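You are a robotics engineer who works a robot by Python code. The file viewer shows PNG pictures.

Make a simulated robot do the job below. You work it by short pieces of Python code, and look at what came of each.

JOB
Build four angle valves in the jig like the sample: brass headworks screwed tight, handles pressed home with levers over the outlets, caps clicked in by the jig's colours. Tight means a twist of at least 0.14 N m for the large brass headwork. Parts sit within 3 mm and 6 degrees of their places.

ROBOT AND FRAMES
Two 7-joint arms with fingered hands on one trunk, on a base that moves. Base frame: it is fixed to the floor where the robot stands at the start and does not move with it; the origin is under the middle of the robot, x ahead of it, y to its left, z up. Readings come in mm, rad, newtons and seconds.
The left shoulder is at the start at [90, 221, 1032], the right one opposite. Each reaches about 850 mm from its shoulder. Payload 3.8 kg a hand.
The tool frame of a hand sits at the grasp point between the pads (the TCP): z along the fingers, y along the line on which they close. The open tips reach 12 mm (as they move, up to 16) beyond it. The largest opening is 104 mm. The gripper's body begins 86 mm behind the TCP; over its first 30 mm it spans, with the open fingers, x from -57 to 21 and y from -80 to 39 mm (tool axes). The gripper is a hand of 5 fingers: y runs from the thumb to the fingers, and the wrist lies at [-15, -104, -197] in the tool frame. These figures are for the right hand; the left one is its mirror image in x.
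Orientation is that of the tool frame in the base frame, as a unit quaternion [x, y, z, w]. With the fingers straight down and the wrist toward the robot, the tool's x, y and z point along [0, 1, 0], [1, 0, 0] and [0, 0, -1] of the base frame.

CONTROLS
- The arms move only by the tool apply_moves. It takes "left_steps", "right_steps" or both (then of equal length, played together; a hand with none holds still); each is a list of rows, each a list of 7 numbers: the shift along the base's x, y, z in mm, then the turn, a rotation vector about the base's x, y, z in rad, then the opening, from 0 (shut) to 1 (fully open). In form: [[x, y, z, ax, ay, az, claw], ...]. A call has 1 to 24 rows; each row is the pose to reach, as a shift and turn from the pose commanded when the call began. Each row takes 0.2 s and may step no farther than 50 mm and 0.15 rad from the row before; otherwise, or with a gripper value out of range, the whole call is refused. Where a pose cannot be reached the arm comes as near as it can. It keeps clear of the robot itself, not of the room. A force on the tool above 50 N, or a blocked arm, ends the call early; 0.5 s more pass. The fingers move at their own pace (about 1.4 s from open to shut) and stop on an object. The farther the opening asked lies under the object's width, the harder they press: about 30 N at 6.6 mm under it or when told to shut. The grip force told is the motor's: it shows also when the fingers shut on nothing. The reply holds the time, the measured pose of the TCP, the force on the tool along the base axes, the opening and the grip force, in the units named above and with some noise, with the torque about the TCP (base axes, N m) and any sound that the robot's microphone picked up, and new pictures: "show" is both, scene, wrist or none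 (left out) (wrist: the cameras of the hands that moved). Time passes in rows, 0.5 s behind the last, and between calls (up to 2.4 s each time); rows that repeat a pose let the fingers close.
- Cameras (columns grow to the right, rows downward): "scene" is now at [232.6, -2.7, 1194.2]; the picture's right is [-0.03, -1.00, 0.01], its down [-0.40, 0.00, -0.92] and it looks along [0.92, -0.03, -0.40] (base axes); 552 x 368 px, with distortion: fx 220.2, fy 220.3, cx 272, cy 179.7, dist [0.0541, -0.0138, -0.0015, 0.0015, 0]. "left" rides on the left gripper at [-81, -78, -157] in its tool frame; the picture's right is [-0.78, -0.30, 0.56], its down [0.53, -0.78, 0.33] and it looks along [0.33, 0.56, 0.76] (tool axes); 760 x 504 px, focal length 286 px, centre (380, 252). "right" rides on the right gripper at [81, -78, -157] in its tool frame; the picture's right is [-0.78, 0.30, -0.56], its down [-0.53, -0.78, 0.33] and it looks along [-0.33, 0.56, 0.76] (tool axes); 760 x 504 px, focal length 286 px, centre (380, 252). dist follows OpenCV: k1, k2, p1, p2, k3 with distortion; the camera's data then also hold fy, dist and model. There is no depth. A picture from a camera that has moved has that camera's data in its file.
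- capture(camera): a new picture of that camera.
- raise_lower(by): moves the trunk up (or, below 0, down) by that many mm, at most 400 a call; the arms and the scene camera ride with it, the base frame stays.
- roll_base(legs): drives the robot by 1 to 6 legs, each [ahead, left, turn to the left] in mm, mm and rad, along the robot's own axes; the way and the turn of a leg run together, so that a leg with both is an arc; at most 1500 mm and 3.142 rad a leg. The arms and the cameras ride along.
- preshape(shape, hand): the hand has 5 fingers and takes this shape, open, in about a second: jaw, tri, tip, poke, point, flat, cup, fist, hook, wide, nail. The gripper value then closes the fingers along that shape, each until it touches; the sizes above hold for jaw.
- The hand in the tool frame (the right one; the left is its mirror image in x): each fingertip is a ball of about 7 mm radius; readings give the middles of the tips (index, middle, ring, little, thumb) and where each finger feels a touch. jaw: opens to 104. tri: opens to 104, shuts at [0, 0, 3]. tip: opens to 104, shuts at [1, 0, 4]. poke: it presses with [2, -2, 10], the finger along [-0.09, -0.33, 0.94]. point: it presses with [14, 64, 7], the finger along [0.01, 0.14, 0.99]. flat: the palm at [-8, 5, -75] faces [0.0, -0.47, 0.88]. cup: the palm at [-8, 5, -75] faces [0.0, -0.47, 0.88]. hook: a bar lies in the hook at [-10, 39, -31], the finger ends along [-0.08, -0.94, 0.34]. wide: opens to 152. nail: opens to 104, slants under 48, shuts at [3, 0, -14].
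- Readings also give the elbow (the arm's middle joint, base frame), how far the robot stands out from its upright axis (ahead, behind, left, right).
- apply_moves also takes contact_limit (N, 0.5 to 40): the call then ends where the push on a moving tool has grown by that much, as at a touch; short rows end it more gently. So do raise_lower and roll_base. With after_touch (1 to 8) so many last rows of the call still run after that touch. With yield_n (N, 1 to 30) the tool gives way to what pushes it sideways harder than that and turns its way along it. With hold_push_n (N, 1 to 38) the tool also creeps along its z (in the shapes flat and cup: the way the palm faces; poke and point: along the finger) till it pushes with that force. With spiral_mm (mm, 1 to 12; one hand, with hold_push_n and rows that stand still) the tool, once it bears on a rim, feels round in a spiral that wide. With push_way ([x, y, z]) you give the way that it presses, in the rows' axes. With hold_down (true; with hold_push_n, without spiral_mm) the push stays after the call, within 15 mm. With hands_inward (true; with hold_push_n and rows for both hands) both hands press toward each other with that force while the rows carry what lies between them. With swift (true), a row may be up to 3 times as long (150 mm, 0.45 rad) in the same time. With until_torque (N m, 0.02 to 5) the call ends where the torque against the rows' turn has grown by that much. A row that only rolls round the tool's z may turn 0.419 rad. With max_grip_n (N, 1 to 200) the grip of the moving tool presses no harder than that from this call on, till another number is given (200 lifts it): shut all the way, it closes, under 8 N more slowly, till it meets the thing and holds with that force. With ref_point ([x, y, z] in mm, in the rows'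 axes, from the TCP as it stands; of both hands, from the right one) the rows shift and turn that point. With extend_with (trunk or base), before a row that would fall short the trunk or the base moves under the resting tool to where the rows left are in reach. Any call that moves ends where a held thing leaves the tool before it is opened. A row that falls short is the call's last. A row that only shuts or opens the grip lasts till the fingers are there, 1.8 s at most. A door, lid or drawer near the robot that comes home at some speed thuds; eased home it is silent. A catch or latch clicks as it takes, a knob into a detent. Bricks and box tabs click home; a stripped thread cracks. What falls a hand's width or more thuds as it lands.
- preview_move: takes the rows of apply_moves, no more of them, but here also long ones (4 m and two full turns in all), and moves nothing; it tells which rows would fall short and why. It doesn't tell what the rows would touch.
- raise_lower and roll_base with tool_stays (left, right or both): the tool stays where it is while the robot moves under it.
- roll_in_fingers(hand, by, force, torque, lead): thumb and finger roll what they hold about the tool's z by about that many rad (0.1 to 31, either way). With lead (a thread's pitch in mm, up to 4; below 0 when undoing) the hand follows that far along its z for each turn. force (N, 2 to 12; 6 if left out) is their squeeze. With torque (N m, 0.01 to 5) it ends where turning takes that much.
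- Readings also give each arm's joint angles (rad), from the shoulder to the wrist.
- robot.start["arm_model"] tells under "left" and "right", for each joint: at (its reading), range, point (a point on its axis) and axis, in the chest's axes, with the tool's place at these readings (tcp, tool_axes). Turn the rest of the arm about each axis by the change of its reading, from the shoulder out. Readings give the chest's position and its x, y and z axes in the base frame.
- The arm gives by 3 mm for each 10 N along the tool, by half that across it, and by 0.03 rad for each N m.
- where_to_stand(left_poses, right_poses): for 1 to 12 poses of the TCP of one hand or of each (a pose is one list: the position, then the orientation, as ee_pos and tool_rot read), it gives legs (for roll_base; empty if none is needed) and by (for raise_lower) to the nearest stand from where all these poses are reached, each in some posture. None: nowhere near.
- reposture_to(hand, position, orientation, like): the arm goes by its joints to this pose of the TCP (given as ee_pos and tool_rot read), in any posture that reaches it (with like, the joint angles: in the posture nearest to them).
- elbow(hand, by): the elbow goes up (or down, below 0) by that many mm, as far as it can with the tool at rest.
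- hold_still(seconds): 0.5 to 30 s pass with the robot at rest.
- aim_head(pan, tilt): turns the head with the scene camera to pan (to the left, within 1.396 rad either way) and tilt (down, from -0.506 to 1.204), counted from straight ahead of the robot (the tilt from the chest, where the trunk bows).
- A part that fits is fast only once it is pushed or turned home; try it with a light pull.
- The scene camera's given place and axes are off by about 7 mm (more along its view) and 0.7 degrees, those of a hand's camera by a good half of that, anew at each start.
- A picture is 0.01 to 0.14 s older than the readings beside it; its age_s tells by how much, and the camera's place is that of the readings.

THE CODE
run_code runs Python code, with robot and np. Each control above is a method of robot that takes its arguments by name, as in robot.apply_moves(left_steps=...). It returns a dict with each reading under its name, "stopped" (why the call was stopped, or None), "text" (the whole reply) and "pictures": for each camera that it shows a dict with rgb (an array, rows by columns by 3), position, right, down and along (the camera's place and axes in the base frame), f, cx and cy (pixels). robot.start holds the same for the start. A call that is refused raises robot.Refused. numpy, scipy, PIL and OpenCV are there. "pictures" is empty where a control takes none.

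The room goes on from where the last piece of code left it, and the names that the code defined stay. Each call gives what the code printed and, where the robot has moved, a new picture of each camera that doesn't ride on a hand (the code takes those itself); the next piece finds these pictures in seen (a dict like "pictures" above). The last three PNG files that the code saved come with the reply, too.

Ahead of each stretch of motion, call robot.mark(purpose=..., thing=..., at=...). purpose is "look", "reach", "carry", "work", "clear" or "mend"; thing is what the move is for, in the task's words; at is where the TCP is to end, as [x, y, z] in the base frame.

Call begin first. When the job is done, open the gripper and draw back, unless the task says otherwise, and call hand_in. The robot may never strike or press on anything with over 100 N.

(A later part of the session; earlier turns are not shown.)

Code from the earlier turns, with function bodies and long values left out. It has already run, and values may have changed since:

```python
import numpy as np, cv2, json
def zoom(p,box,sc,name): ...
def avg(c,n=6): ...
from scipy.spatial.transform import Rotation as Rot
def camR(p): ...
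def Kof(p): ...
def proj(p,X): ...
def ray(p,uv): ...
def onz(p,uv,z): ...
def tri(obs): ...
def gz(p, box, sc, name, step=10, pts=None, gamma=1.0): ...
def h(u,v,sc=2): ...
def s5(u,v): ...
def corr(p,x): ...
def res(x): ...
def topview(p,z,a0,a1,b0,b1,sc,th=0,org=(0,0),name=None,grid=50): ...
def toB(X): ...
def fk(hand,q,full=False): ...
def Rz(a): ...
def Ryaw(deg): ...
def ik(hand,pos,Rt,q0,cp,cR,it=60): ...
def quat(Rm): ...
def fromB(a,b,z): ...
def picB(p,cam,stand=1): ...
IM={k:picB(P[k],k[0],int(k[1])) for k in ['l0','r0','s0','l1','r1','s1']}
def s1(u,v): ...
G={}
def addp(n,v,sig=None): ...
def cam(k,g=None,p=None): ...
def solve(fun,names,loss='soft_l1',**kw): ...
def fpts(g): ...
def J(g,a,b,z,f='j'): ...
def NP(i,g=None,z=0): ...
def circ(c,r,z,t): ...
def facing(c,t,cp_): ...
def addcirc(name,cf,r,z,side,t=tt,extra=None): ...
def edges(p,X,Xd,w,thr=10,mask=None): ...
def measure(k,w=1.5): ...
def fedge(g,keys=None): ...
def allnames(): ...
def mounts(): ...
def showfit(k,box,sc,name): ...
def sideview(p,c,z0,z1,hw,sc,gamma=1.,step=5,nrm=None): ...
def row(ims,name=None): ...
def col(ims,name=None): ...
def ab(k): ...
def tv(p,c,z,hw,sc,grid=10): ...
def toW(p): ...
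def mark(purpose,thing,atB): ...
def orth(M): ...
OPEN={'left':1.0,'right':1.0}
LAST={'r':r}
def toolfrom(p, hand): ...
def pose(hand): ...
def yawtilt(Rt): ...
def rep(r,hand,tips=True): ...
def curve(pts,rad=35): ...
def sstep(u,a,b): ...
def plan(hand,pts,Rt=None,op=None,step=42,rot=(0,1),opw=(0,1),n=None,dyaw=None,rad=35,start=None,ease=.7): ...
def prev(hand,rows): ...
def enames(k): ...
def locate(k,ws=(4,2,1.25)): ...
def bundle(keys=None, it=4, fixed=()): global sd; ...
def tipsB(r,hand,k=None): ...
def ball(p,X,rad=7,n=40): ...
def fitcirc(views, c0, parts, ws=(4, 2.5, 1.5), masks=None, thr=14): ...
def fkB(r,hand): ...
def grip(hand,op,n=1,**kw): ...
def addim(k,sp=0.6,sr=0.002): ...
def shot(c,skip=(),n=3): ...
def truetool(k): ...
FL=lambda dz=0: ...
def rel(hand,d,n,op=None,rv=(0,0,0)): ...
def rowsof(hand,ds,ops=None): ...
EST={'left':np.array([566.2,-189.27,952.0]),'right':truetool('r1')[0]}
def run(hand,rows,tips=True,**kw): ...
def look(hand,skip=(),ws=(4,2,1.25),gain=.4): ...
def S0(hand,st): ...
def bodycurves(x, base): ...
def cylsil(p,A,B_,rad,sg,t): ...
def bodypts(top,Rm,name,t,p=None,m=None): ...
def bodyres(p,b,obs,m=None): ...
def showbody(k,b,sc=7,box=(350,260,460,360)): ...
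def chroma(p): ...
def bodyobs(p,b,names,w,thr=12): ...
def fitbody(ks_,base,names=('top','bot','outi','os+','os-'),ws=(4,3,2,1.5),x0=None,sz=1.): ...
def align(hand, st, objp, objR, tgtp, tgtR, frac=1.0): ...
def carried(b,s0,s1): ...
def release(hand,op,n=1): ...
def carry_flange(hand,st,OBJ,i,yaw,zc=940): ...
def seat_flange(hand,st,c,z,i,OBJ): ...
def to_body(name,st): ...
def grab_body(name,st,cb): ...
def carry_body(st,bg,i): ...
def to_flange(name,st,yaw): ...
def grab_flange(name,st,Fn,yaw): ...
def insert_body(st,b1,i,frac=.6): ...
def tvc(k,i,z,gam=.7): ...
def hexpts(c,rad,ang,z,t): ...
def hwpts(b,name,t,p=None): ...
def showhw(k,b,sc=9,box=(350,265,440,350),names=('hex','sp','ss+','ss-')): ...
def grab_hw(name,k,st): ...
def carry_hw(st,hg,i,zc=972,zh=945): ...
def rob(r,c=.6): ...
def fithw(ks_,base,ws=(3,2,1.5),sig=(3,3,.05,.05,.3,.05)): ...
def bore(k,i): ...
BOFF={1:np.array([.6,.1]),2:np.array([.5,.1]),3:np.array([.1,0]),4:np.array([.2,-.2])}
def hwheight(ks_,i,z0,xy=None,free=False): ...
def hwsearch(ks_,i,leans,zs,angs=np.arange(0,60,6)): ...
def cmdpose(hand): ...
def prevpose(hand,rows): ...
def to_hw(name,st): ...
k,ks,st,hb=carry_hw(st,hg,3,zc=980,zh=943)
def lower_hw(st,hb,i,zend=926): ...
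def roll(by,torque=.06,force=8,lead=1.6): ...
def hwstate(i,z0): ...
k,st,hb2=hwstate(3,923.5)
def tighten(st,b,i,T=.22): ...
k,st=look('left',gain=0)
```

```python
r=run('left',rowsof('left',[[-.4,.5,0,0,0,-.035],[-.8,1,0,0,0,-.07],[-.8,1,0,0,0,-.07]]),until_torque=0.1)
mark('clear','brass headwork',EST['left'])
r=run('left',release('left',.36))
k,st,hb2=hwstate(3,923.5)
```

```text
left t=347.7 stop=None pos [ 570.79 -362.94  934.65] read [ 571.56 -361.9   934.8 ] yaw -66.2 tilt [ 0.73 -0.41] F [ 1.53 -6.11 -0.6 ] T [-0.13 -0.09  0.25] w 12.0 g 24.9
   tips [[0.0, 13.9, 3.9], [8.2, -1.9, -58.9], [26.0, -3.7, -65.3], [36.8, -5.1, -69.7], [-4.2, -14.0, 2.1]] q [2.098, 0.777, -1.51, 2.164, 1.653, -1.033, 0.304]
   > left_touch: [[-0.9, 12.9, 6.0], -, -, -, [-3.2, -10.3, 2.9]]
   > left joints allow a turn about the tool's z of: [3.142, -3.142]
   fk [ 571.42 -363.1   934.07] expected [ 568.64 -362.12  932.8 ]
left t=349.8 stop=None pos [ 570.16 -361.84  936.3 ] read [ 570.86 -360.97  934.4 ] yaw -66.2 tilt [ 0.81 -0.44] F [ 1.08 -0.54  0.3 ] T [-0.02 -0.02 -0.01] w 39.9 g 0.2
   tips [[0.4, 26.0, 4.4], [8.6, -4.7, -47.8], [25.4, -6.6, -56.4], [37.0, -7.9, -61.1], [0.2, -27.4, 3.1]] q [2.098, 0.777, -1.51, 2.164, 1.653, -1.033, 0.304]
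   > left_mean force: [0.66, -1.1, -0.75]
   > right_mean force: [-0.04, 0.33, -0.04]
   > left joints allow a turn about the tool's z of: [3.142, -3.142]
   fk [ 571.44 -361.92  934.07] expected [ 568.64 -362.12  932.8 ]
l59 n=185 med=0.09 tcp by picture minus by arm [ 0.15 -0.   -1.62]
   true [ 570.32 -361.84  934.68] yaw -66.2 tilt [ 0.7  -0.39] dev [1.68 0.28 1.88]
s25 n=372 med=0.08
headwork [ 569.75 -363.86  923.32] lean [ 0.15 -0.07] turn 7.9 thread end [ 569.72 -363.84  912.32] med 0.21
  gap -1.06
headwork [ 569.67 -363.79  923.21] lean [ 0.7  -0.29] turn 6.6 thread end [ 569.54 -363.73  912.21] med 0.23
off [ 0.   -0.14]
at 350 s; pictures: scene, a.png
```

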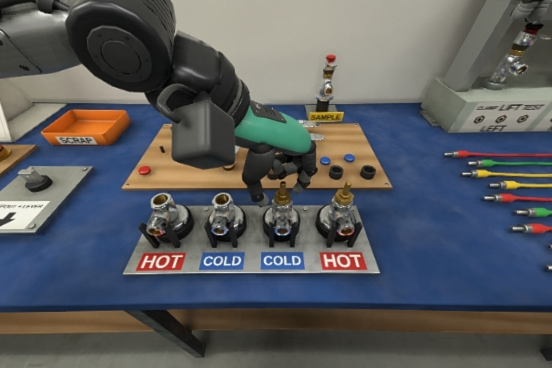

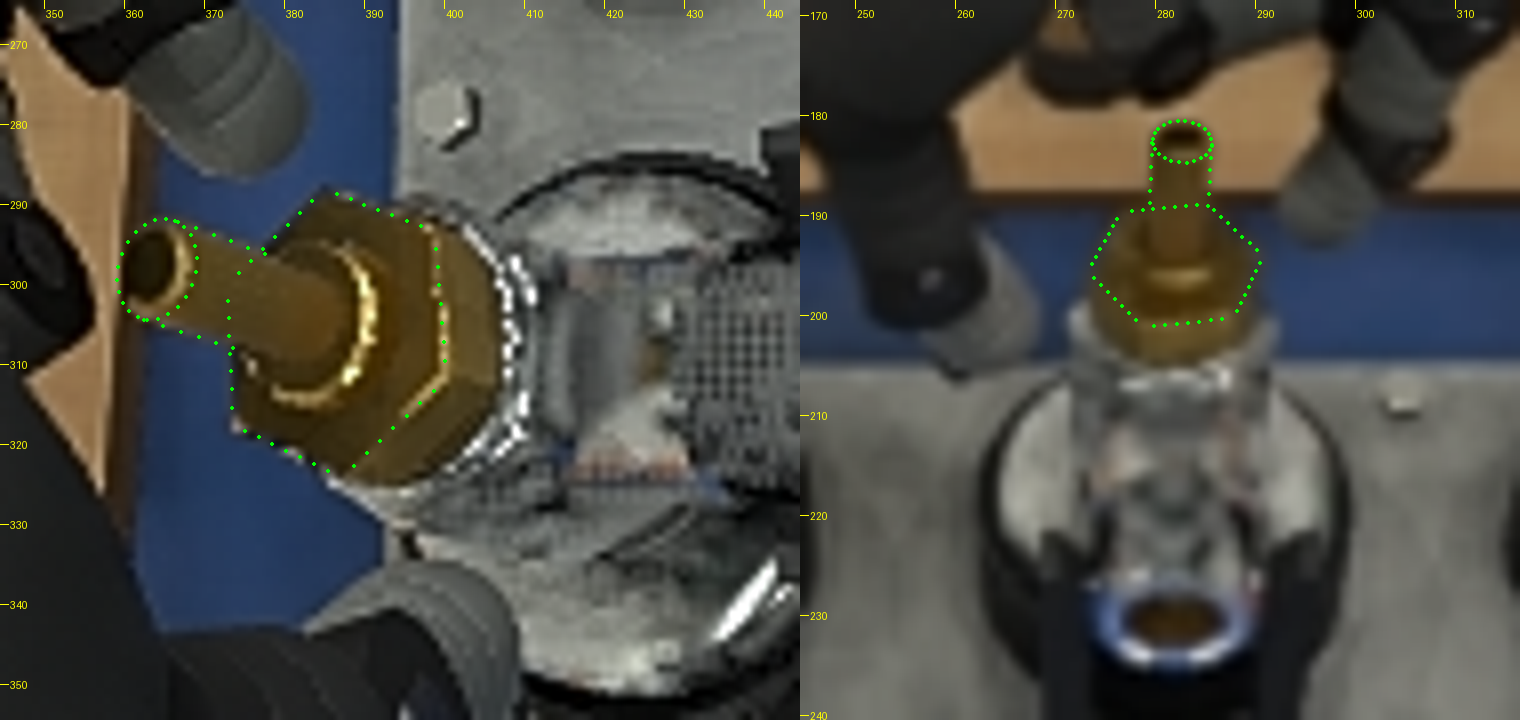

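```python
EST['left']=(st[0]+EST['left'])/2
k,st=to_hw('H2',st)
kg,st,hg=grab_hw('H2',k,st)
assert 13<LAST['r']['left_grip_width']<21
k,ks,st,hb=carry_hw(st,hg,2,zc=985,zh=943)
assert np.linalg.norm(hb[1][:2,2])<.06
k,st,hb2=lower_hw(st,hb,2)
```

```text
preview: 8 every row is in reach
left fingertips at the last pose, as now bent (base frame): [[814.0, -142.0, 914.0], [796.0, -116.0, 965.0], [804.0, -102.0, 974.0], [810.0, -92.0, 980.0], [772.0, -109.0, 915.0]]
left t=352.0 stop=None pos [ 688.19 -413.19  917.01] read [ 688.97 -411.68  917.9 ] yaw -60.3 tilt [-0.39 -0.07] F [ 1.76  0.37 -0.4 ] T [ 0.02 -0.01 -0.02] w 40.5 g 0.0
   > left joints allow a turn about the tool's z of: [1.571, -2.618]
   fk [ 687.66 -412.07  919.36] expected [ 687.44 -413.96  918.  ]
l60 n=160 med=0.11 tcp by picture minus by arm [0.13 0.4  1.62]
   true [ 688.31 -412.79  918.63] yaw -60.3 tilt [-0.53  0.03] dev [0.87 1.18 0.63]
headwork [ 687.49 -414.17  873.49] lean [-0.09 -0.07] turn -0.4 thread end [ 687.51 -414.16  862.49] med 0.32
left t=355.4 stop=None pos [ 687.51 -412.18  881.76] read [ 687.74 -410.98  880.9 ] yaw -60.4 tilt [ 0.04 -0.16] F [ 0.69 -0.71  0.7 ] T [0.   0.01 0.  ] w 20.4 g 10.4
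   tips [[-1.4, 17.2, 3.8], [9.0, -3.4, -55.1], [25.1, -7.0, -61.0], [35.5, -7.6, -68.0], [-0.1, -14.4, 2.1]] q [1.972, 0.485, -1.592, 1.693, 1.559, -0.956, 0.204]
   > left_mean force: [0.25, -0.08, 0.42]
   > left_touch: [[-0.2, 13.9, 4.3], -, -, -, [0.1, -8.4, 2.5]]
   > right_mean force: [0.1, 0.11, -0.14]
   > left joints allow a turn about the tool's z of: [1.745, -2.793]
   fk [ 686.78 -410.86  882.63] expected [ 688.1  -413.82  882.3 ]
l61 n=122 med=0.06 tcp by picture minus by arm [-0.32  0.47  0.21]
   true [ 687.19 -411.72  881.97] yaw -60.3 tilt [-0.03 -0.05] dev [-0.91  2.1  -0.33]
headwork [ 687.93 -414.58  873.46] lean [-0.84 -0.75] turn 0.9 thread end [ 688.09 -414.44  862.46] med 0.29
in tool [-0.77  2.85  8.51]
preview: 12 every row is in reach
left fingertips at the last pose, as now bent (base frame): [[646.0, -54.0, 947.0], [634.0, -33.0, 1007.0], [642.0, -19.0, 1014.0], [648.0, -10.0, 1020.0], [621.0, -34.0, 949.0]]
left t=358.2 stop=None pos [ 570.28 -273.98  951.33] read [ 569.82 -272.93  950.5 ] yaw -59.7 tilt [ 0.04 -0.13] F [ 0.5   0.44 -1.2 ] T [0.   0.   0.01] w 20.3 g 10.2
   tips [[0.8, 17.7, 4.2], [8.7, -2.7, -59.1], [25.5, -5.2, -64.5], [37.9, -5.3, -70.3], [-1.2, -14.0, 1.6]] q [2.089, 1.075, -1.436, 2.267, 1.751, -1.122, 0.213]
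   > left_touch: [[-1.2, 13.6, 3.6], -, -, -, [-1.4, -8.7, 1.9]]
   > left joints allow a turn about the tool's z of: [3.142, -3.316]
   fk [ 568.55 -272.99  952.19] expected [ 569.18 -274.92  951.51]
l62 n=310 med=0.10 tcp by picture minus by arm [-1.03  0.03 -0.09]
   true [ 569.25 -273.95  951.24] yaw -59.8 tilt [-0.   -0.04] dev [ 0.08  0.97 -0.27]
s26 n=418 med=0.09
headwork [ 570.13 -277.39  942.73] lean [-1.45  0.19] turn -5.1 thread end [ 570.41 -277.43  931.73] med 0.32
rigid [ 570.02 -276.8   942.73] nest [ 569.94 -277.77    0.  ]
[  0.47   0.09 -16.82] [ 0.12  0.87 -0.  ]
left t=360.0 stop=stopped in row 5 (left hand): the force on the tool changed by as much as was asked; the commanded pose now lies on the row's line, as far along as the tool got pos [ 569.91 -275.12  937.81] read [ 572.03 -274.68  937.4 ] yaw -59.9 tilt [-0.8   0.18] F [-0.33  0.24 -0.3 ] T [-0.02  0.01  0.  ] w 20.3 g 10.0
   tips [[0.8, 17.7, 4.2], [8.7, -2.7, -59.1], [25.5, -5.2, -64.5], [37.9, -5.3, -70.3], [-1.2, -14.0, 1.6]] q [2.061, 1.07, -1.45, 2.267, 1.726, -1.112, 0.216]
   > left_touch: [[-1.2, 13.0, 4.3], -, -, -, [-0.9, -9.0, 1.3]]
   > left joints allow a turn about the tool's z of: [3.142, -3.316]
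   > stopped in row 5 (left hand): the force on the tool changed by as much as was asked; the commanded pose now lies on the row's line, as far along as the tool got
   fk [ 569.78 -273.55  938.79] expected [ 569.69 -274.25  938.25]
l63 n=284 med=0.10 tcp by picture minus by arm [ 0.03  0.21 -0.06]
   true [ 569.94 -274.9   937.75] yaw -59.8 tilt [-0.88  0.2 ] dev [ 0.25 -0.66 -0.5 ]
headwork [ 570.55 -277.77  929.2 ] lean [-0.71 -0.17] turn 3.3 thread end [ 570.68 -277.74  918.21] med 0.27
off [0.61 0.  ] gap 4.829210386548766
at 360 s; pictures: scene, a.png, b.png
```

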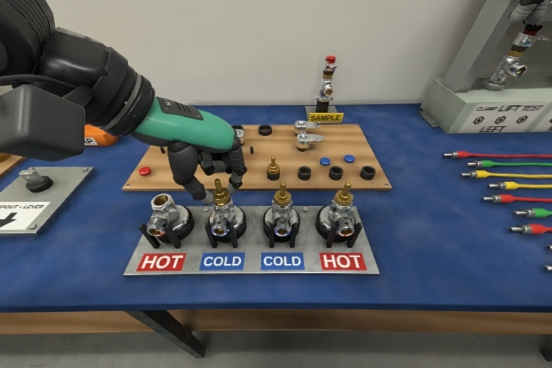

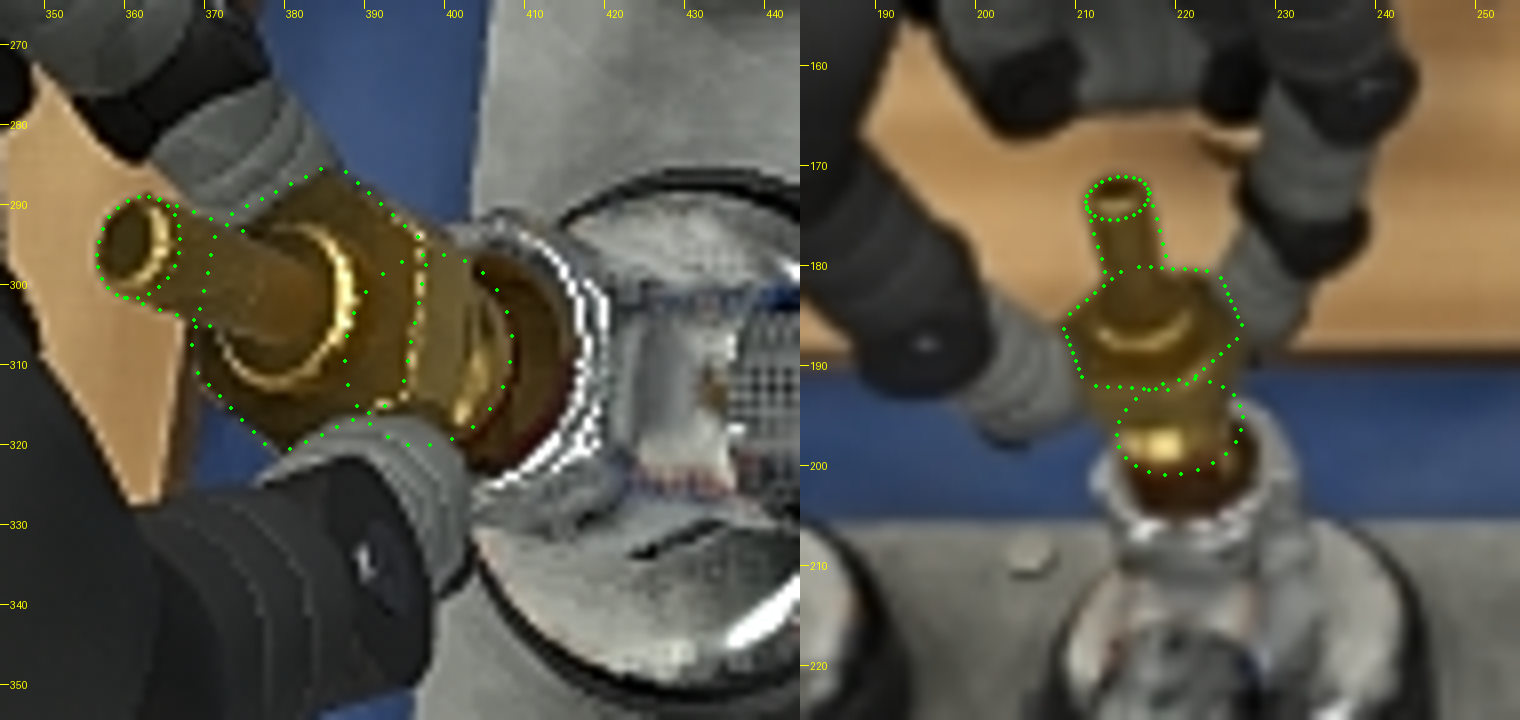

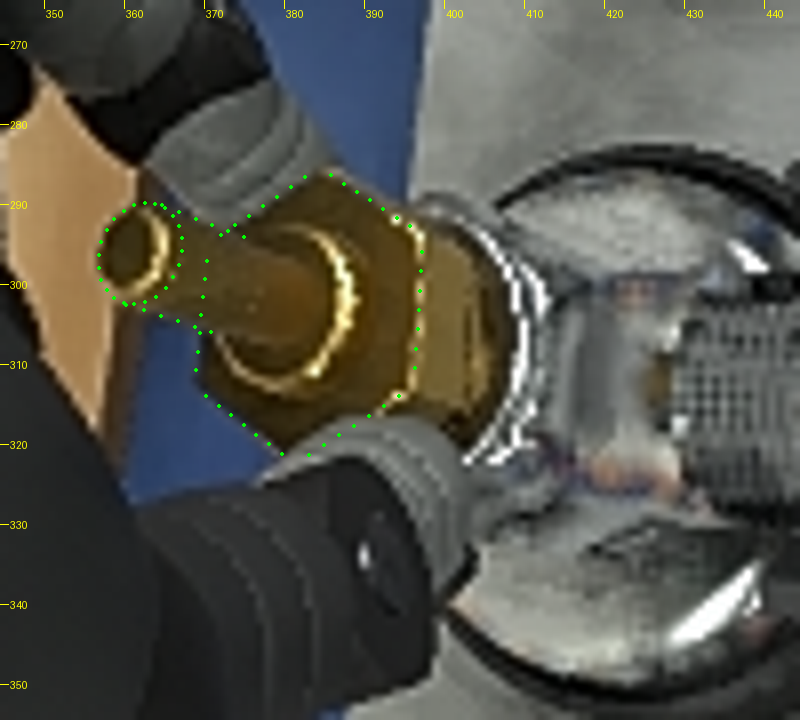

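```python
def screw(st,hb2,i):
    off=hb2[0][:2]-st[0][:2]
    if np.linalg.norm(off-Ryaw(-60)[:2,1]*-.8)>2.2:
        d=np.r_[off+Ryaw(-60)[:2,1]*.5,0.3]; mark('work','brass headwork',EST['left']+d)
        run('left',rowsof('left',[[0,0,0],d],[.28,.28]),tips=False)
    r=roll(15,lead=1.8)
    k,st,b=hwstate(i,925)
    if not r['stopped'] and np.linalg.norm(b[0][:2]-NP(i)[:2])<2 and b[0][2]<927:
        r=roll(8,lead=1.8); k,st,b=hwstate(i,924)
    return k,st,b
k,st,hb2=screw(st,hb2,2)
```

```text
left t=361.7 stop=None pos [ 569.45 -277.62  937.41] read [ 570.43 -276.52  937.7 ] yaw -59.8 tilt [-0.83  0.26] F [ 0.19 -0.07 -0.3 ] T [ 0.   -0.02  0.02] w 29.3 g 0.1
   > left joints allow a turn about the tool's z of: [3.142, -3.316]
   fk [ 569.36 -276.73  937.98] expected [ 570.65 -277.81  938.35]
left t=409.8 stop=None pos [ 571.02 -278.91  933.35] read [ 571.8  -276.85  932.  ] yaw -59.9 tilt [-0.86  0.27] F [ 0.18 -1.15 -0.3 ] T [-0.01  0.    0.02] w 27.1 g 0.1
   tips [[-0.4, 19.6, 3.3], [8.1, -3.2, -50.4], [24.8, -7.0, -59.4], [37.2, -7.0, -64.2], [-0.4, -20.0, 3.0]] q [2.053, 1.059, -1.457, 2.267, 1.709, -1.105, 0.225]
   > left_mean force: [-0.03, -0.05, 0.04]
   > right_mean force: [0.06, 0.11, -0.08]
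   > fingers rolled: 15.01
   > strokes: 23
l64 n=284 med=0.11 tcp by picture minus by arm [-0.33  0.75 -0.05]
   true [ 570.69 -278.17  933.3 ] yaw -59.9 tilt [-0.86  0.26] dev [ 0.04 -0.36 -0.39]
s27 n=394 med=0.09
headwork [ 570.25 -277.69  924.74] lean [ 0.15 -0.02] turn 39.3 thread end [ 570.22 -277.69  913.74] med 0.26
  gap 0.36
headwork [ 569.67 -277.62  925.14] lean [ 1.84 -0.28] turn 40.4 thread end [ 569.31 -277.57  914.15] med 0.33
off [-0.27  0.15]
left t=420.6 stop=the twist at the wrist rose to the torque asked for pos [ 570.79 -278.92  932.83] read [ 571.54 -276.96  931.5 ] yaw -59.9 tilt [-0.87  0.27] F [-0.22 -0.02 -1.1 ] T [ 0.   -0.02  0.01] w 25.1 g 0.0
   tips [[-6.5, 18.8, 3.6], [8.4, -3.5, -48.5], [24.2, -6.8, -56.1], [36.3, -6.9, -62.4], [7.6, -21.8, 2.8]] q [2.053, 1.059, -1.457, 2.269, 1.707, -1.103, 0.227]
   > left_mean force: [0.17, 0.15, 0.31]
   > right_mean force: [0.08, -0.14, -0.11]
   > fingers rolled: 2.67
   > strokes: 4
   > stopped: the twist at the wrist rose to the torque asked for
l65 n=281 med=0.11 tcp by picture minus by arm [-0.33  0.67 -0.14]
   true [ 570.46 -278.25  932.7 ] yaw -59.9 tilt [-0.89  0.24] dev [-0.2  -0.3  -0.75]
s28 n=394 med=0.10
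headwork [ 570.46 -278.04  923.8 ] lean [0.26 0.11] turn 20.6 thread end [ 570.41 -278.06  912.8 ] med 0.38
  gap -0.58
headwork [ 569.69 -278.11  924.2 ] lean [3.21 0.38] turn 21.8 thread end [ 569.07 -278.19  913.21] med 0.32
off [-0.25 -0.34]
at 421 s; pictures: scene, a.png
```

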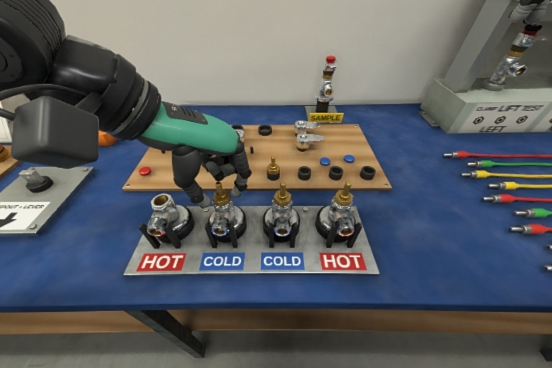

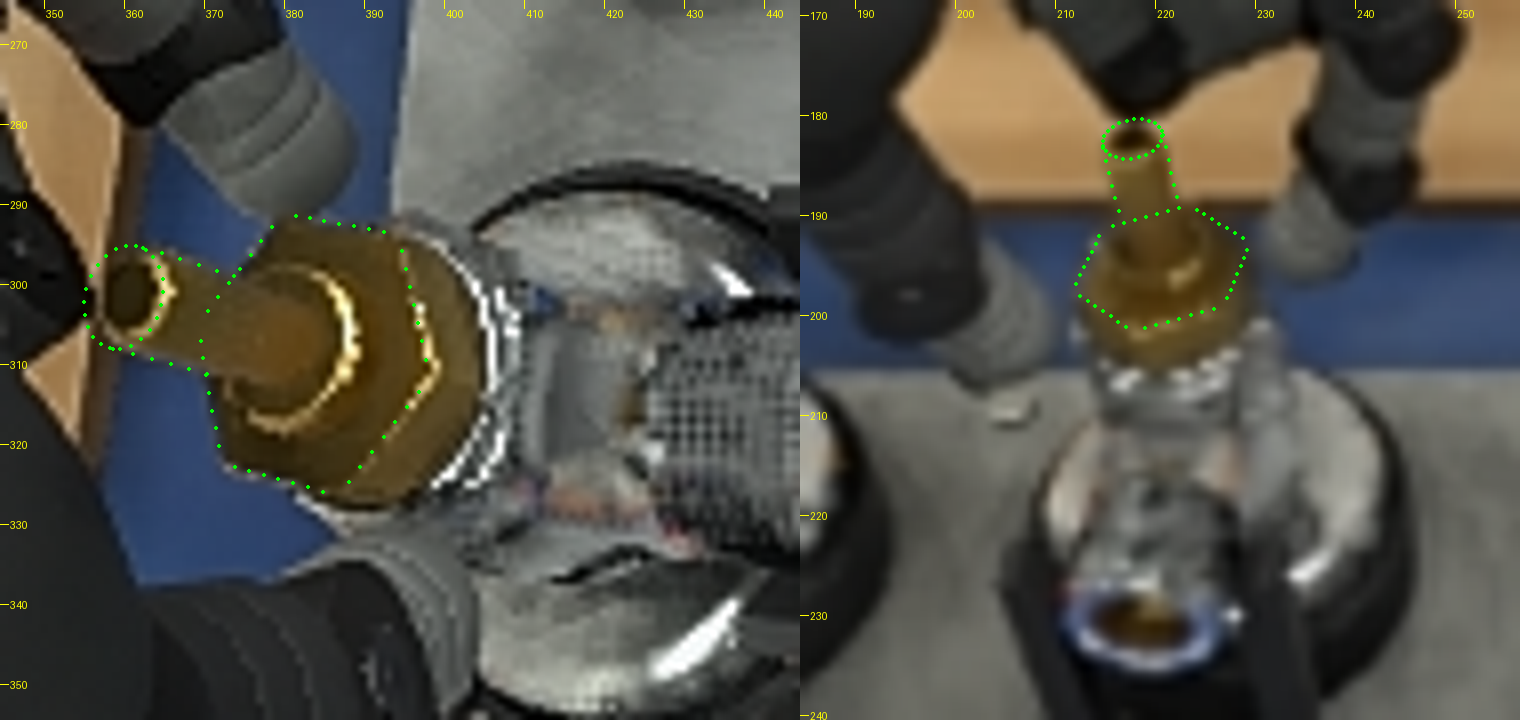

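```python
def tighten(st,b,i,T=.26):
    a=np.degrees(np.arctan2(b[1][1,0],b[1][0,0])); yaw=(a+75)%60-75+1; print('grip yaw',yaw)
    tgt=np.r_[NP(i)[:2]+BOFF[i]*.5+Ryaw(yaw)[:2,0]*.2,933.4]; mark('work','brass headwork',tgt)
    rows=plan('left',[tgt],yaw,.3,start=S0('left',st),opw=(0,.4)); rows+=[rows[-1][:6]+[0.0]]*4
    r0=run('left',rows,max_grip_n=25)
    n=20; rows=rowsof('left',[[0,min(2,.2*j),0,0,0,-.05*(j+1)] for j in range(n)])
    r=run('left',rows,until_torque=T); return r
r=tighten(st,hb2,2)
if r['left_wrist_torque'][2]<.2:
    r=run('left',rowsof('left',[[0,.3,0,0,0,-.03],[0,.6,0,0,0,-.06],[0,.6,0,0,0,-.06]]),until_torque=0.1)
if r['left_wrist_torque'][2]>=.19:
    mark('clear','brass headwork',EST['left']); r=run('left',release('left',.36))
k,st,hb2=hwstate(2,923.5)
```

```text
grip yaw -37.19821857493932
left t=423.5 stop=None pos [ 570.95 -279.07  933.28] read [ 571.21 -276.18  933.1 ] yaw -37.2 tilt [ 0.07 -0.16] F [0.65 0.82 2.7 ] T [-0.02 -0.05  0.  ] w 14.7 g 12.5
   tips [[-1.4, 14.9, 3.9], [7.8, -3.2, -51.7], [24.9, -5.9, -59.9], [36.9, -7.5, -65.9], [0.4, -16.1, 3.3]] q [2.108, 1.033, -1.478, 2.381, 1.442, -1.211, 0.792]
   > left_mean force: [-0.37, 0.03, 1.51]
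   > left_touch: [[-0.1, 12.6, 5.0], -, -, -, [-0.2, -11.1, 4.3]]
   > right_mean force: [-0.09, 0.0, -0.13]
   > left joints allow a turn about the tool's z of: [3.665, -2.793]
   fk [ 569.44 -277.27  934.74] expected [ 570.31 -277.56  933.4 ]
left t=428.0 stop=stopped in row 13 (left hand): the torque grew by the amount asked; the commanded pose is now the measured one pos [ 570.   -278.67  933.01] read [ 570.69 -277.48  934.  ] yaw -69.6 tilt [ 0.47 -0.21] F [ 0.33 -3.47  1.4 ] T [-0.04 -0.05  0.26] w 13.4 g 25.1
   tips [[-0.5, 15.1, 4.3], [8.0, -2.2, -58.7], [25.9, -3.8, -66.4], [37.2, -4.8, -69.9], [-1.9, -14.6, 3.0]] q [2.014, 1.061, -1.426, 2.229, 1.81, -1.093, -0.009]
   > left_touch: [[-0.9, 13.2, 4.7], -, -, -, [-2.0, -10.2, 3.1]]
   > left joints allow a turn about the tool's z of: [2.967, -3.491]
   > stopped in row 13 (left hand): the torque grew by the amount asked; the commanded pose is now the measured one
   fk [ 571.37 -278.1   933.54] expected [ 570.31 -277.56  933.4 ]
left t=429.7 stop=None pos [ 569.95 -278.33  934.25] read [ 571.65 -277.22  933.8 ] yaw -69.8 tilt [ 0.33 -0.21] F [ 0.09 -0.04  0.  ] T [ 0.01  0.01 -0.03] w 36.8 g 0.1
   tips [[0.4, 26.0, 3.6], [9.3, -3.5, -47.7], [25.6, -7.3, -56.0], [37.0, -7.6, -63.2], [-0.1, -27.2, 3.8]] q [2.014, 1.061, -1.424, 2.225, 1.815, -1.098, -0.017]
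   > left_mean force: [0.35, -0.56, 0.31]
   > right_mean force: [0.15, 0.05, -0.01]
   > left joints allow a turn about the tool's z of: [2.967, -3.491]
   fk [ 571.9  -276.69  934.06] expected [ 570.31 -277.56  933.4 ]
l66 n=272 med=0.10 tcp by picture minus by arm [ 0.67  0.75 -0.36]
   true [ 570.62 -277.58  933.89] yaw -69.9 tilt [ 0.38 -0.13] dev [ 0.31 -0.02  0.49]
s29 n=394 med=0.08
headwork [ 569.55 -277.88  924.13] lean [ 0.01 -0.09] turn 4.5 thread end [ 569.55 -277.86  913.13] med 0.32
  gap -0.25
headwork [ 568.44 -277.86  925.08] lean [ 2.79 -0.31] turn 6.6 thread end [ 567.9 -277.8  914.1] med 0.25
off [-1.5  -0.09]
at 430 s; pictures: scene, a.png
```

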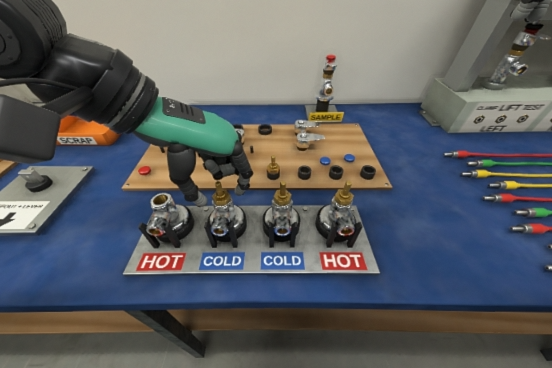

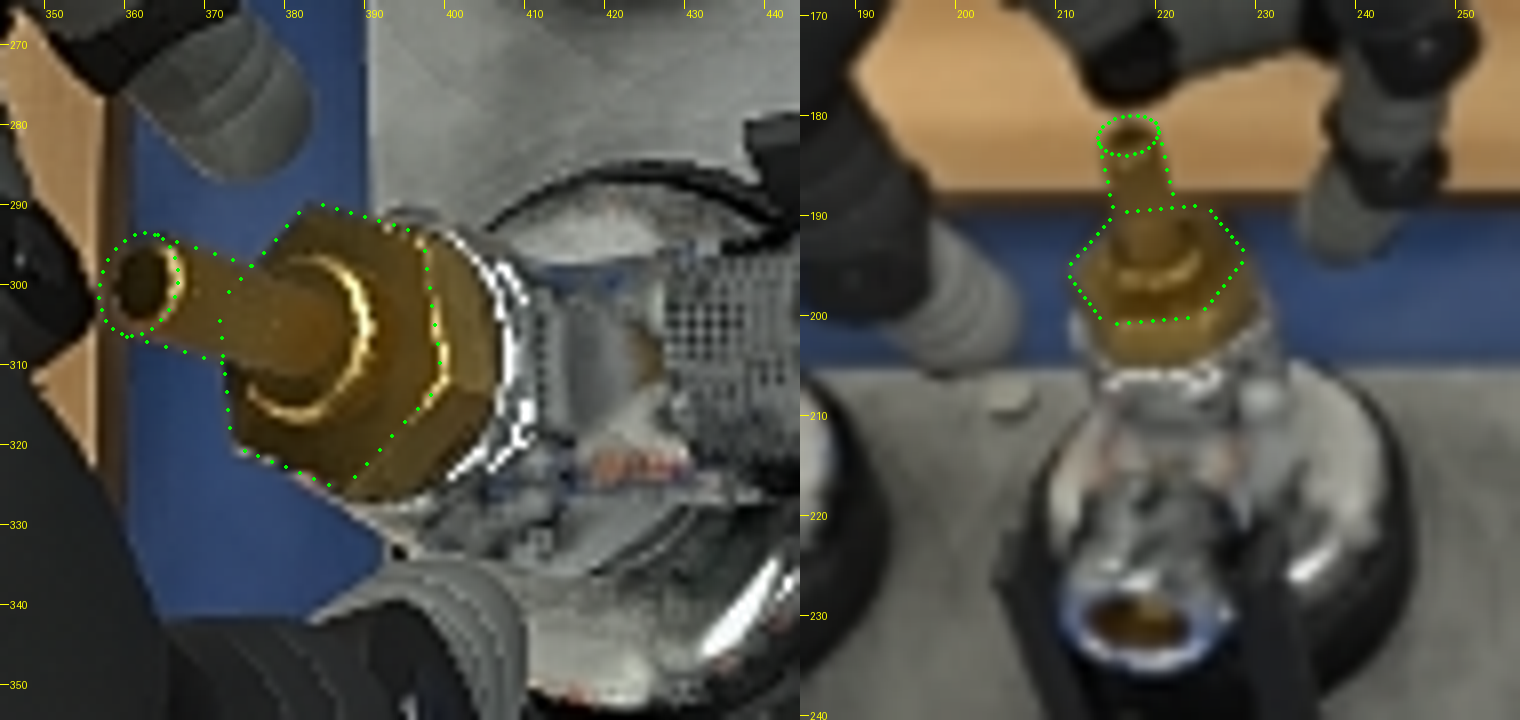

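```python
k,st=to_hw('H1',st)
kg,st,hg=grab_hw('H1',k,st)
assert 13<LAST['r']['left_grip_width']<22
k,ks,st,hb=carry_hw(st,hg,1,zc=985,zh=943)
assert np.linalg.norm(hb[1][:2,2])<.06
k,st,hb2=lower_hw(st,hb,1)
```

```text
preview: 9 every row is in reach
left fingertips at the last pose, as now bent (base frame): [[791.0, -85.0, 915.0], [773.0, -60.0, 967.0], [780.0, -45.0, 975.0], [788.0, -36.0, 982.0], [749.0, -53.0, 916.0]]
left t=432.0 stop=None pos [ 686.56 -353.79  917.23] read [ 688.97 -352.41  917.3 ] yaw -60.1 tilt [-0.19  0.01] F [-0.31  0.56  0.1 ] T [0.03 0.01 0.01] w 38.2 g 0.1
   > left joints allow a turn about the tool's z of: [1.92, -3.142]
   fk [ 688.79 -351.88  917.36] expected [ 687.52 -351.96  918.  ]
l67 n=234 med=0.09 tcp by picture minus by arm [ 0.95  0.92 -0.58]
   true [ 687.52 -352.87  916.65] yaw -60.1 tilt [-0.21  0.05] dev [ 0.   -0.91 -1.35]
headwork [ 687.74 -352.14  873.49] lean [-0.07  0.01] turn 0.1 thread end [ 687.75 -352.14  862.49] med 0.28
left t=434.6 stop=None pos [ 685.58 -353.74  881.73] read [ 688.4 -352.5  881.9] yaw -60.1 tilt [ 0.32 -0.03] F [ 0.42 -1.89  1.5 ] T [-0.   -0.03  0.01] w 15.0 g 9.8
   tips [[0.3, 14.8, 4.5], [9.3, -2.9, -53.3], [25.1, -7.0, -60.7], [36.8, -8.1, -66.8], [0.0, -17.0, 3.1]] q [1.95, 0.668, -1.559, 1.805, 1.581, -0.977, 0.122]
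   > left_mean force: [0.8, -1.14, 0.07]
   > left_touch: [[-0.3, 11.4, 4.9], -, -, -, [0.0, -11.2, 2.7]]
   > right_mean force: [-0.08, -0.13, 0.53]
   > left joints allow a turn about the tool's z of: [2.443, -3.316]
   fk [ 686.96 -352.45  882.61] expected [ 688.34 -351.79  882.3 ]
l68 n=190 med=0.10 tcp by picture minus by arm [0.6  1.35 1.18]
   true [ 686.19 -352.39  882.91] yaw -60.1 tilt [ 0.4  -0.04] dev [-2.16 -0.6   0.61]
headwork [ 687.75 -351.65  873.46] lean [ 0.95 -0.69] turn 0.2 thread end [ 687.56 -351.51  862.46] med 0.28
in tool [1.67 0.09 9.46]
preview: 13 every row is in reach
left fingertips at the last pose, as now bent (base frame): [[613.0, 26.0, 950.0], [605.0, 44.0, 1007.0], [611.0, 59.0, 1015.0], [617.0, 69.0, 1021.0], [588.0, 46.0, 951.0]]
left t=437.6 stop=None pos [ 568.4  -192.13  954.17] read [ 571.95 -191.23  953.3 ] yaw -60.1 tilt [-0.02 -0.01] F [ 0.39 -0.91 -0.5 ] T [-0.01 -0.03  0.  ] w 15.0 g 10.0
   tips [[0.7, 13.8, 3.6], [7.8, -2.5, -58.7], [25.2, -4.5, -65.5], [36.8, -6.0, -71.2], [0.0, -17.0, 3.1]] q [2.011, 1.335, -1.342, 2.271, 1.89, -1.19, -0.061]
   > left_touch: [[0.3, 9.5, 4.0], -, -, -, [-0.7, -11.9, 2.9]]
   > left joints allow a turn about the tool's z of: [2.967, -3.316]
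   fk [ 570.42 -190.91  953.35] expected [ 568.72 -192.65  952.46]
l69 n=357 med=0.12 tcp by picture minus by arm [ 0.94 -0.09  0.19]
   true [ 569.34 -192.22  954.35] yaw -60.1 tilt [ 0.02 -0.02] dev [0.63 0.43 1.89]
s30 n=440 med=0.12
headwork [ 571.18 -191.23  944.88] lean [-0.02 -0.55] turn -0.1 thread end [ 571.18 -191.12  933.88] med 0.16
rigid [ 570.84 -191.47  944.89] nest [ 570.21 -191.9     0.  ]
[ -0.11  -0.34 -18.12] [-0.33  0.01  0.  ]
left t=439.6 stop=stopped in row 6 (left hand): the force on the tool changed by as much as was asked; the commanded pose now lies on the row's line, as far along as the tool got pos [ 570.16 -192.86  938.06] read [ 571.67 -191.66  938.  ] yaw -60.1 tilt [-0.01 -0.58] F [-0.17  0.39  0.6 ] T [-0.01  0.02  0.  ] w 15.0 g 10.1
   tips [[0.7, 13.8, 3.6], [7.8, -2.5, -58.7], [25.2, -4.5, -65.5], [36.8, -6.0, -71.2], [0.0, -17.0, 3.1]] q [1.972, 1.353, -1.356, 2.29, 1.864, -1.148, -0.073]
   > left_touch: [[0.1, 10.0, 3.2], -, -, -, [0.2, -11.9, 3.1]]
   > left joints allow a turn about the tool's z of: [3.142, -3.316]
   > stopped in row 6 (left hand): the force on the tool changed by as much as was asked; the commanded pose now lies on the row's line, as far along as the tool got
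   fk [ 570.24 -191.8   937.57] expected [ 568.98 -192.73  937.86]
l70 n=353 med=0.12 tcp by picture minus by arm [-0.26  0.2   0.29]
   true [ 569.9  -192.66  938.35] yaw -60.1 tilt [-0.02 -0.56] dev [0.93 0.07 0.49]
headwork [ 571.57 -192.03  928.86] lean [-0.31  0.3 ] turn -4.8 thread end [ 571.63 -192.09  917.86] med 0.24
off [ 1.36 -0.13] gap 4.484461522558831
at 440 s; pictures: scene, a.png, b.png
```

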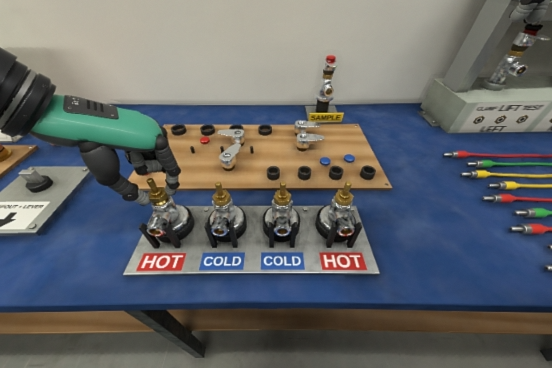

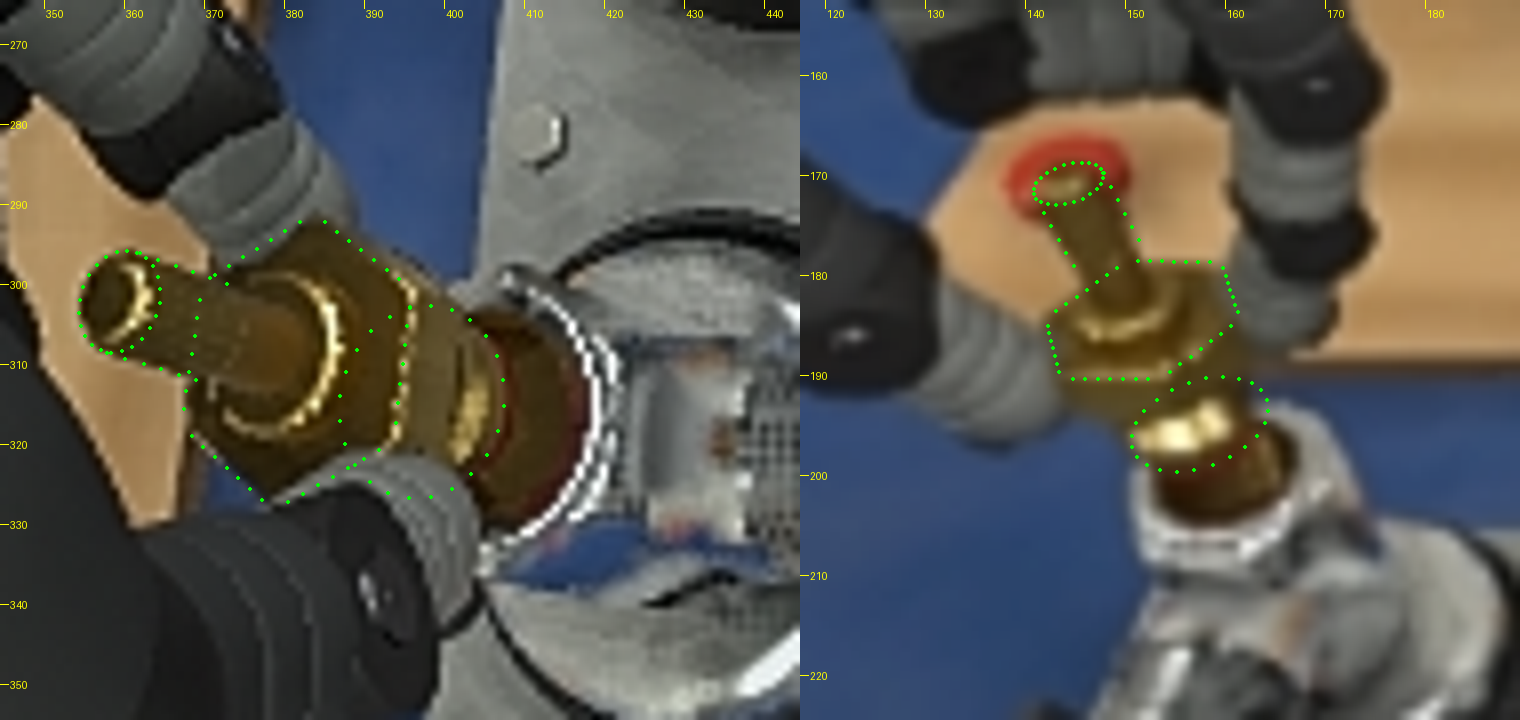

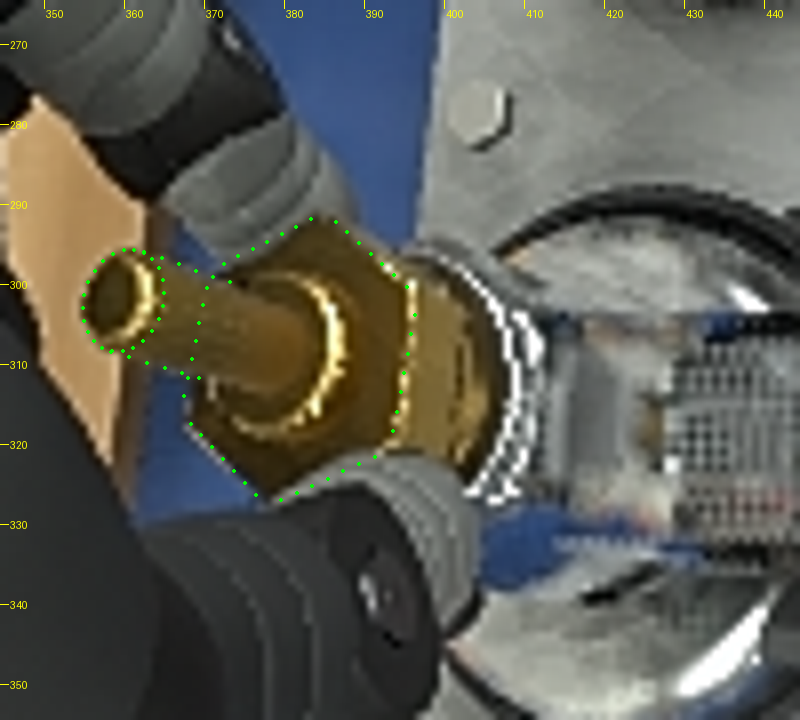

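```python
r=roll(15,lead=1.8)
k,st,hb2=hwstate(1,925)
if not r['stopped'] and hb2[0][2]<927:
    r=roll(8,lead=1.8); k,st,hb2=hwstate(1,924)
```

```text
left t=485.3 stop=None pos [ 571.21 -191.97  934.03] read [ 571.24 -191.38  933.9 ] yaw -60.1 tilt [ 0.06 -0.63] F [0.54 0.54 0.5 ] T [ 0.02 -0.02  0.  ] w 22.0 g 0.0
   tips [[1.1, 18.6, 5.0], [8.3, -2.5, -52.2], [24.6, -5.6, -58.8], [36.8, -6.6, -65.2], [0.1, -21.9, 2.5]] q [1.963, 1.356, -1.361, 2.293, 1.854, -1.14, -0.075]
   > fingers rolled: 14.957
   > strokes: 23
l71 n=359 med=0.12 tcp by picture minus by arm [-1.07 -0.56 -0.52]
   true [ 570.13 -192.53  933.51] yaw -60.1 tilt [-0.04 -0.52] dev [ 0.79  0.17 -0.04]
s31 n=435 med=0.12
headwork [ 570.96 -191.93  924.12] lean [-0.03  0.02] turn 56.1 thread end [ 570.97 -191.93  913.12] med 0.24
  gap -0.25
headwork [ 571.06 -191.96  924.07] lean [-0.23  0.09] turn 56.2 thread end [ 571.11 -191.98  913.07] med 0.22
off [ 0.86 -0.07]
left t=496.2 stop=the twist at the wrist rose to the torque asked for pos [ 570.63 -192.79  933.09] read [ 571.07 -191.52  931.5 ] yaw -60.1 tilt [ 0.03 -0.49] F [ 0.17 -0.93 -0.1 ] T [ 0.01 -0.04  0.02] w 17.7 g 0.0
   tips [[-9.1, 17.3, 4.2], [8.4, -3.7, -50.8], [25.3, -6.6, -59.0], [36.4, -7.5, -64.6], [8.4, -18.8, 4.2]] q [1.962, 1.356, -1.363, 2.295, 1.852, -1.138, -0.075]
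   > left_mean force: [0.08, -0.1, 1.09]
   > right_mean force: [-0.05, 0.01, -0.08]
   > fingers rolled: 2.635
   > strokes: 4
   > stopped: the twist at the wrist rose to the torque asked for
l72 n=356 med=0.12 tcp by picture minus by arm [-0.52  0.34 -0.22]
   true [ 570.01 -192.5   932.89] yaw -60.1 tilt [-0.04 -0.54] dev [0.35 0.14 0.32]
s32 n=428 med=0.11
headwork [ 570.12 -192.05  923.91] lean [ 0.   -0.02] turn 14.9 thread end [ 570.12 -192.05  912.91] med 0.32
  gap -0.47
headwork [ 569.85 -192.04  924.03] lean [0.54 0.01] turn 15.4 thread end [ 569.74 -192.04  913.03] med 0.35
off [-0.36 -0.15]
at 497 s; pictures: scene, a.png
```

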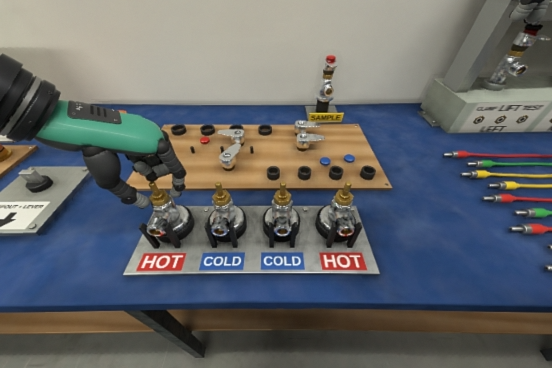

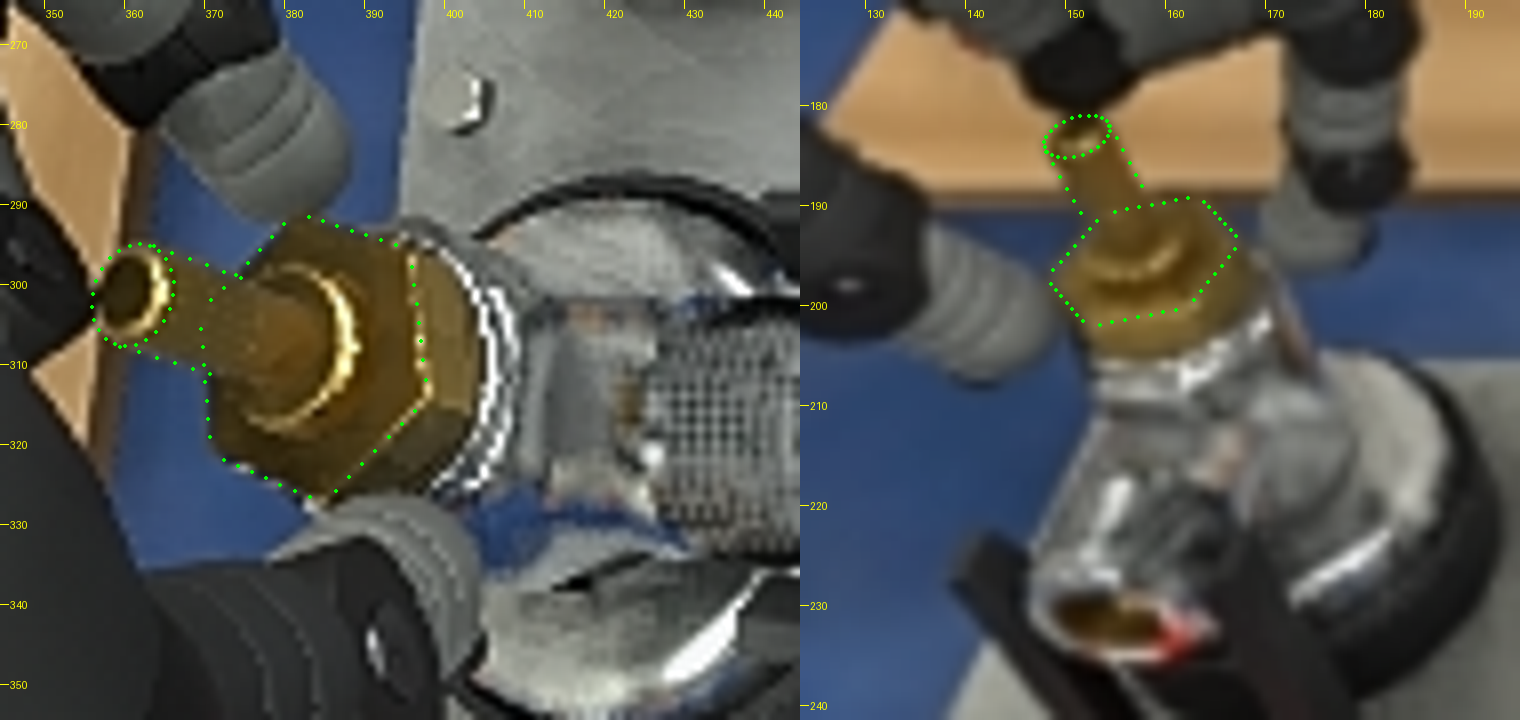

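```python
r=tighten(st,hb2,1)
if r['left_wrist_torque'][2]<.2:
    r=run('left',rowsof('left',[[0,.3,0,0,0,-.03],[0,.6,0,0,0,-.06],[0,.6,0,0,0,-.06]]),until_torque=0.1)
if r['left_wrist_torque'][2]>=.19:
    mark('clear','brass headwork',EST['left']); r=run('left',release('left',.36))
k,st,hb2=hwstate(1,923.5)
```

```text
grip yaw -43.60067614731045
left t=499.1 stop=None pos [ 571.03 -191.22  931.98] read [ 571.63 -190.13  932.7 ] yaw -43.6 tilt [-0.05 -0.19] F [ 0.13 -0.48  1.1 ] T [-0.04 -0.03  0.03] w 16.7 g 12.0
   tips [[-0.5, 13.7, 3.8], [7.9, -2.9, -53.5], [25.1, -6.1, -60.1], [36.7, -7.1, -65.3], [0.1, -17.2, 2.6]] q [1.983, 1.368, -1.354, 2.386, 1.648, -1.166, 0.323]
   > left_mean force: [0.51, 0.0, 0.8]
   > left_touch: [[0.0, 11.0, 5.2], -, -, -, [0.1, -12.3, 2.8]]
   > right_mean force: [0.05, -0.29, 0.12]
   > left joints allow a turn about the tool's z of: [3.316, -2.967]
   fk [ 571.87 -190.38  933.14] expected [ 570.65 -191.7   933.4 ]
left t=502.8 stop=stopped in row 11 (left hand): the torque grew by the amount asked; the commanded pose is now the measured one pos [ 570.6  -192.1   934.13] read [ 572.1  -190.86  935.1 ] yaw -70.3 tilt [ 0.11 -0.53] F [-0.12 -4.05  0.3 ] T [-0.1  -0.04  0.25] w 13.6 g 25.1
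   tips [[-0.1, 14.9, 3.4], [7.5, -2.4, -59.3], [24.9, -3.3, -65.9], [37.0, -4.5, -70.4], [-3.4, -15.3, 1.1]] q [1.901, 1.323, -1.309, 2.224, 1.962, -1.18, -0.305]
   > left_touch: [[-1.3, 11.7, 4.6], -, -, -, [-4.1, -10.9, 1.7]]
   > left joints allow a turn about the tool's z of: [2.967, -3.491]
   > stopped in row 11 (left hand): the torque grew by the amount asked; the commanded pose is now the measured one
   fk [ 571.66 -191.02  933.68] expected [ 570.65 -191.56  933.4 ]
left t=504.9 stop=None pos [ 571.01 -191.26  933.81] read [ 572.23 -190.8   934.8 ] yaw -70.4 tilt [ 0.1  -0.54] F [-0.26  0.43  0.4 ] T [-0.03  0.01 -0.02] w 39.0 g 0.0
   tips [[-0.3, 25.7, 3.5], [9.6, -4.0, -48.1], [25.5, -7.9, -55.8], [36.3, -7.9, -62.0], [-0.2, -27.2, 2.9]] q [1.899, 1.323, -1.307, 2.224, 1.963, -1.18, -0.309]
   > left_mean force: [0.24, -0.69, 0.46]
   > right_mean force: [0.01, -0.21, -0.12]
   > left joints allow a turn about the tool's z of: [2.967, -3.491]
   fk [ 571.77 -190.81  933.6 ] expected [ 570.65 -191.56  933.4 ]
l73 n=361 med=0.10 tcp by picture minus by arm [-0.12 -0.56  0.09]
   true [ 570.89 -191.82  933.9 ] yaw -70.5 tilt [ 0.12 -0.53] dev [ 0.24 -0.25  0.5 ]
s33 n=432 med=0.11
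headwork [ 569.85 -191.88  923.54] lean [-0.17  0.07] turn 5.4 thread end [ 569.89 -191.89  912.54] med 0.30
  gap -0.83
headwork [ 569.88 -191.97  923.57] lean [-0.42  0.22] turn 5.8 thread end [ 569.96 -192.01  912.57] med 0.30
off [-0.32 -0.07]
at 505 s; pictures: scene, a.png
```

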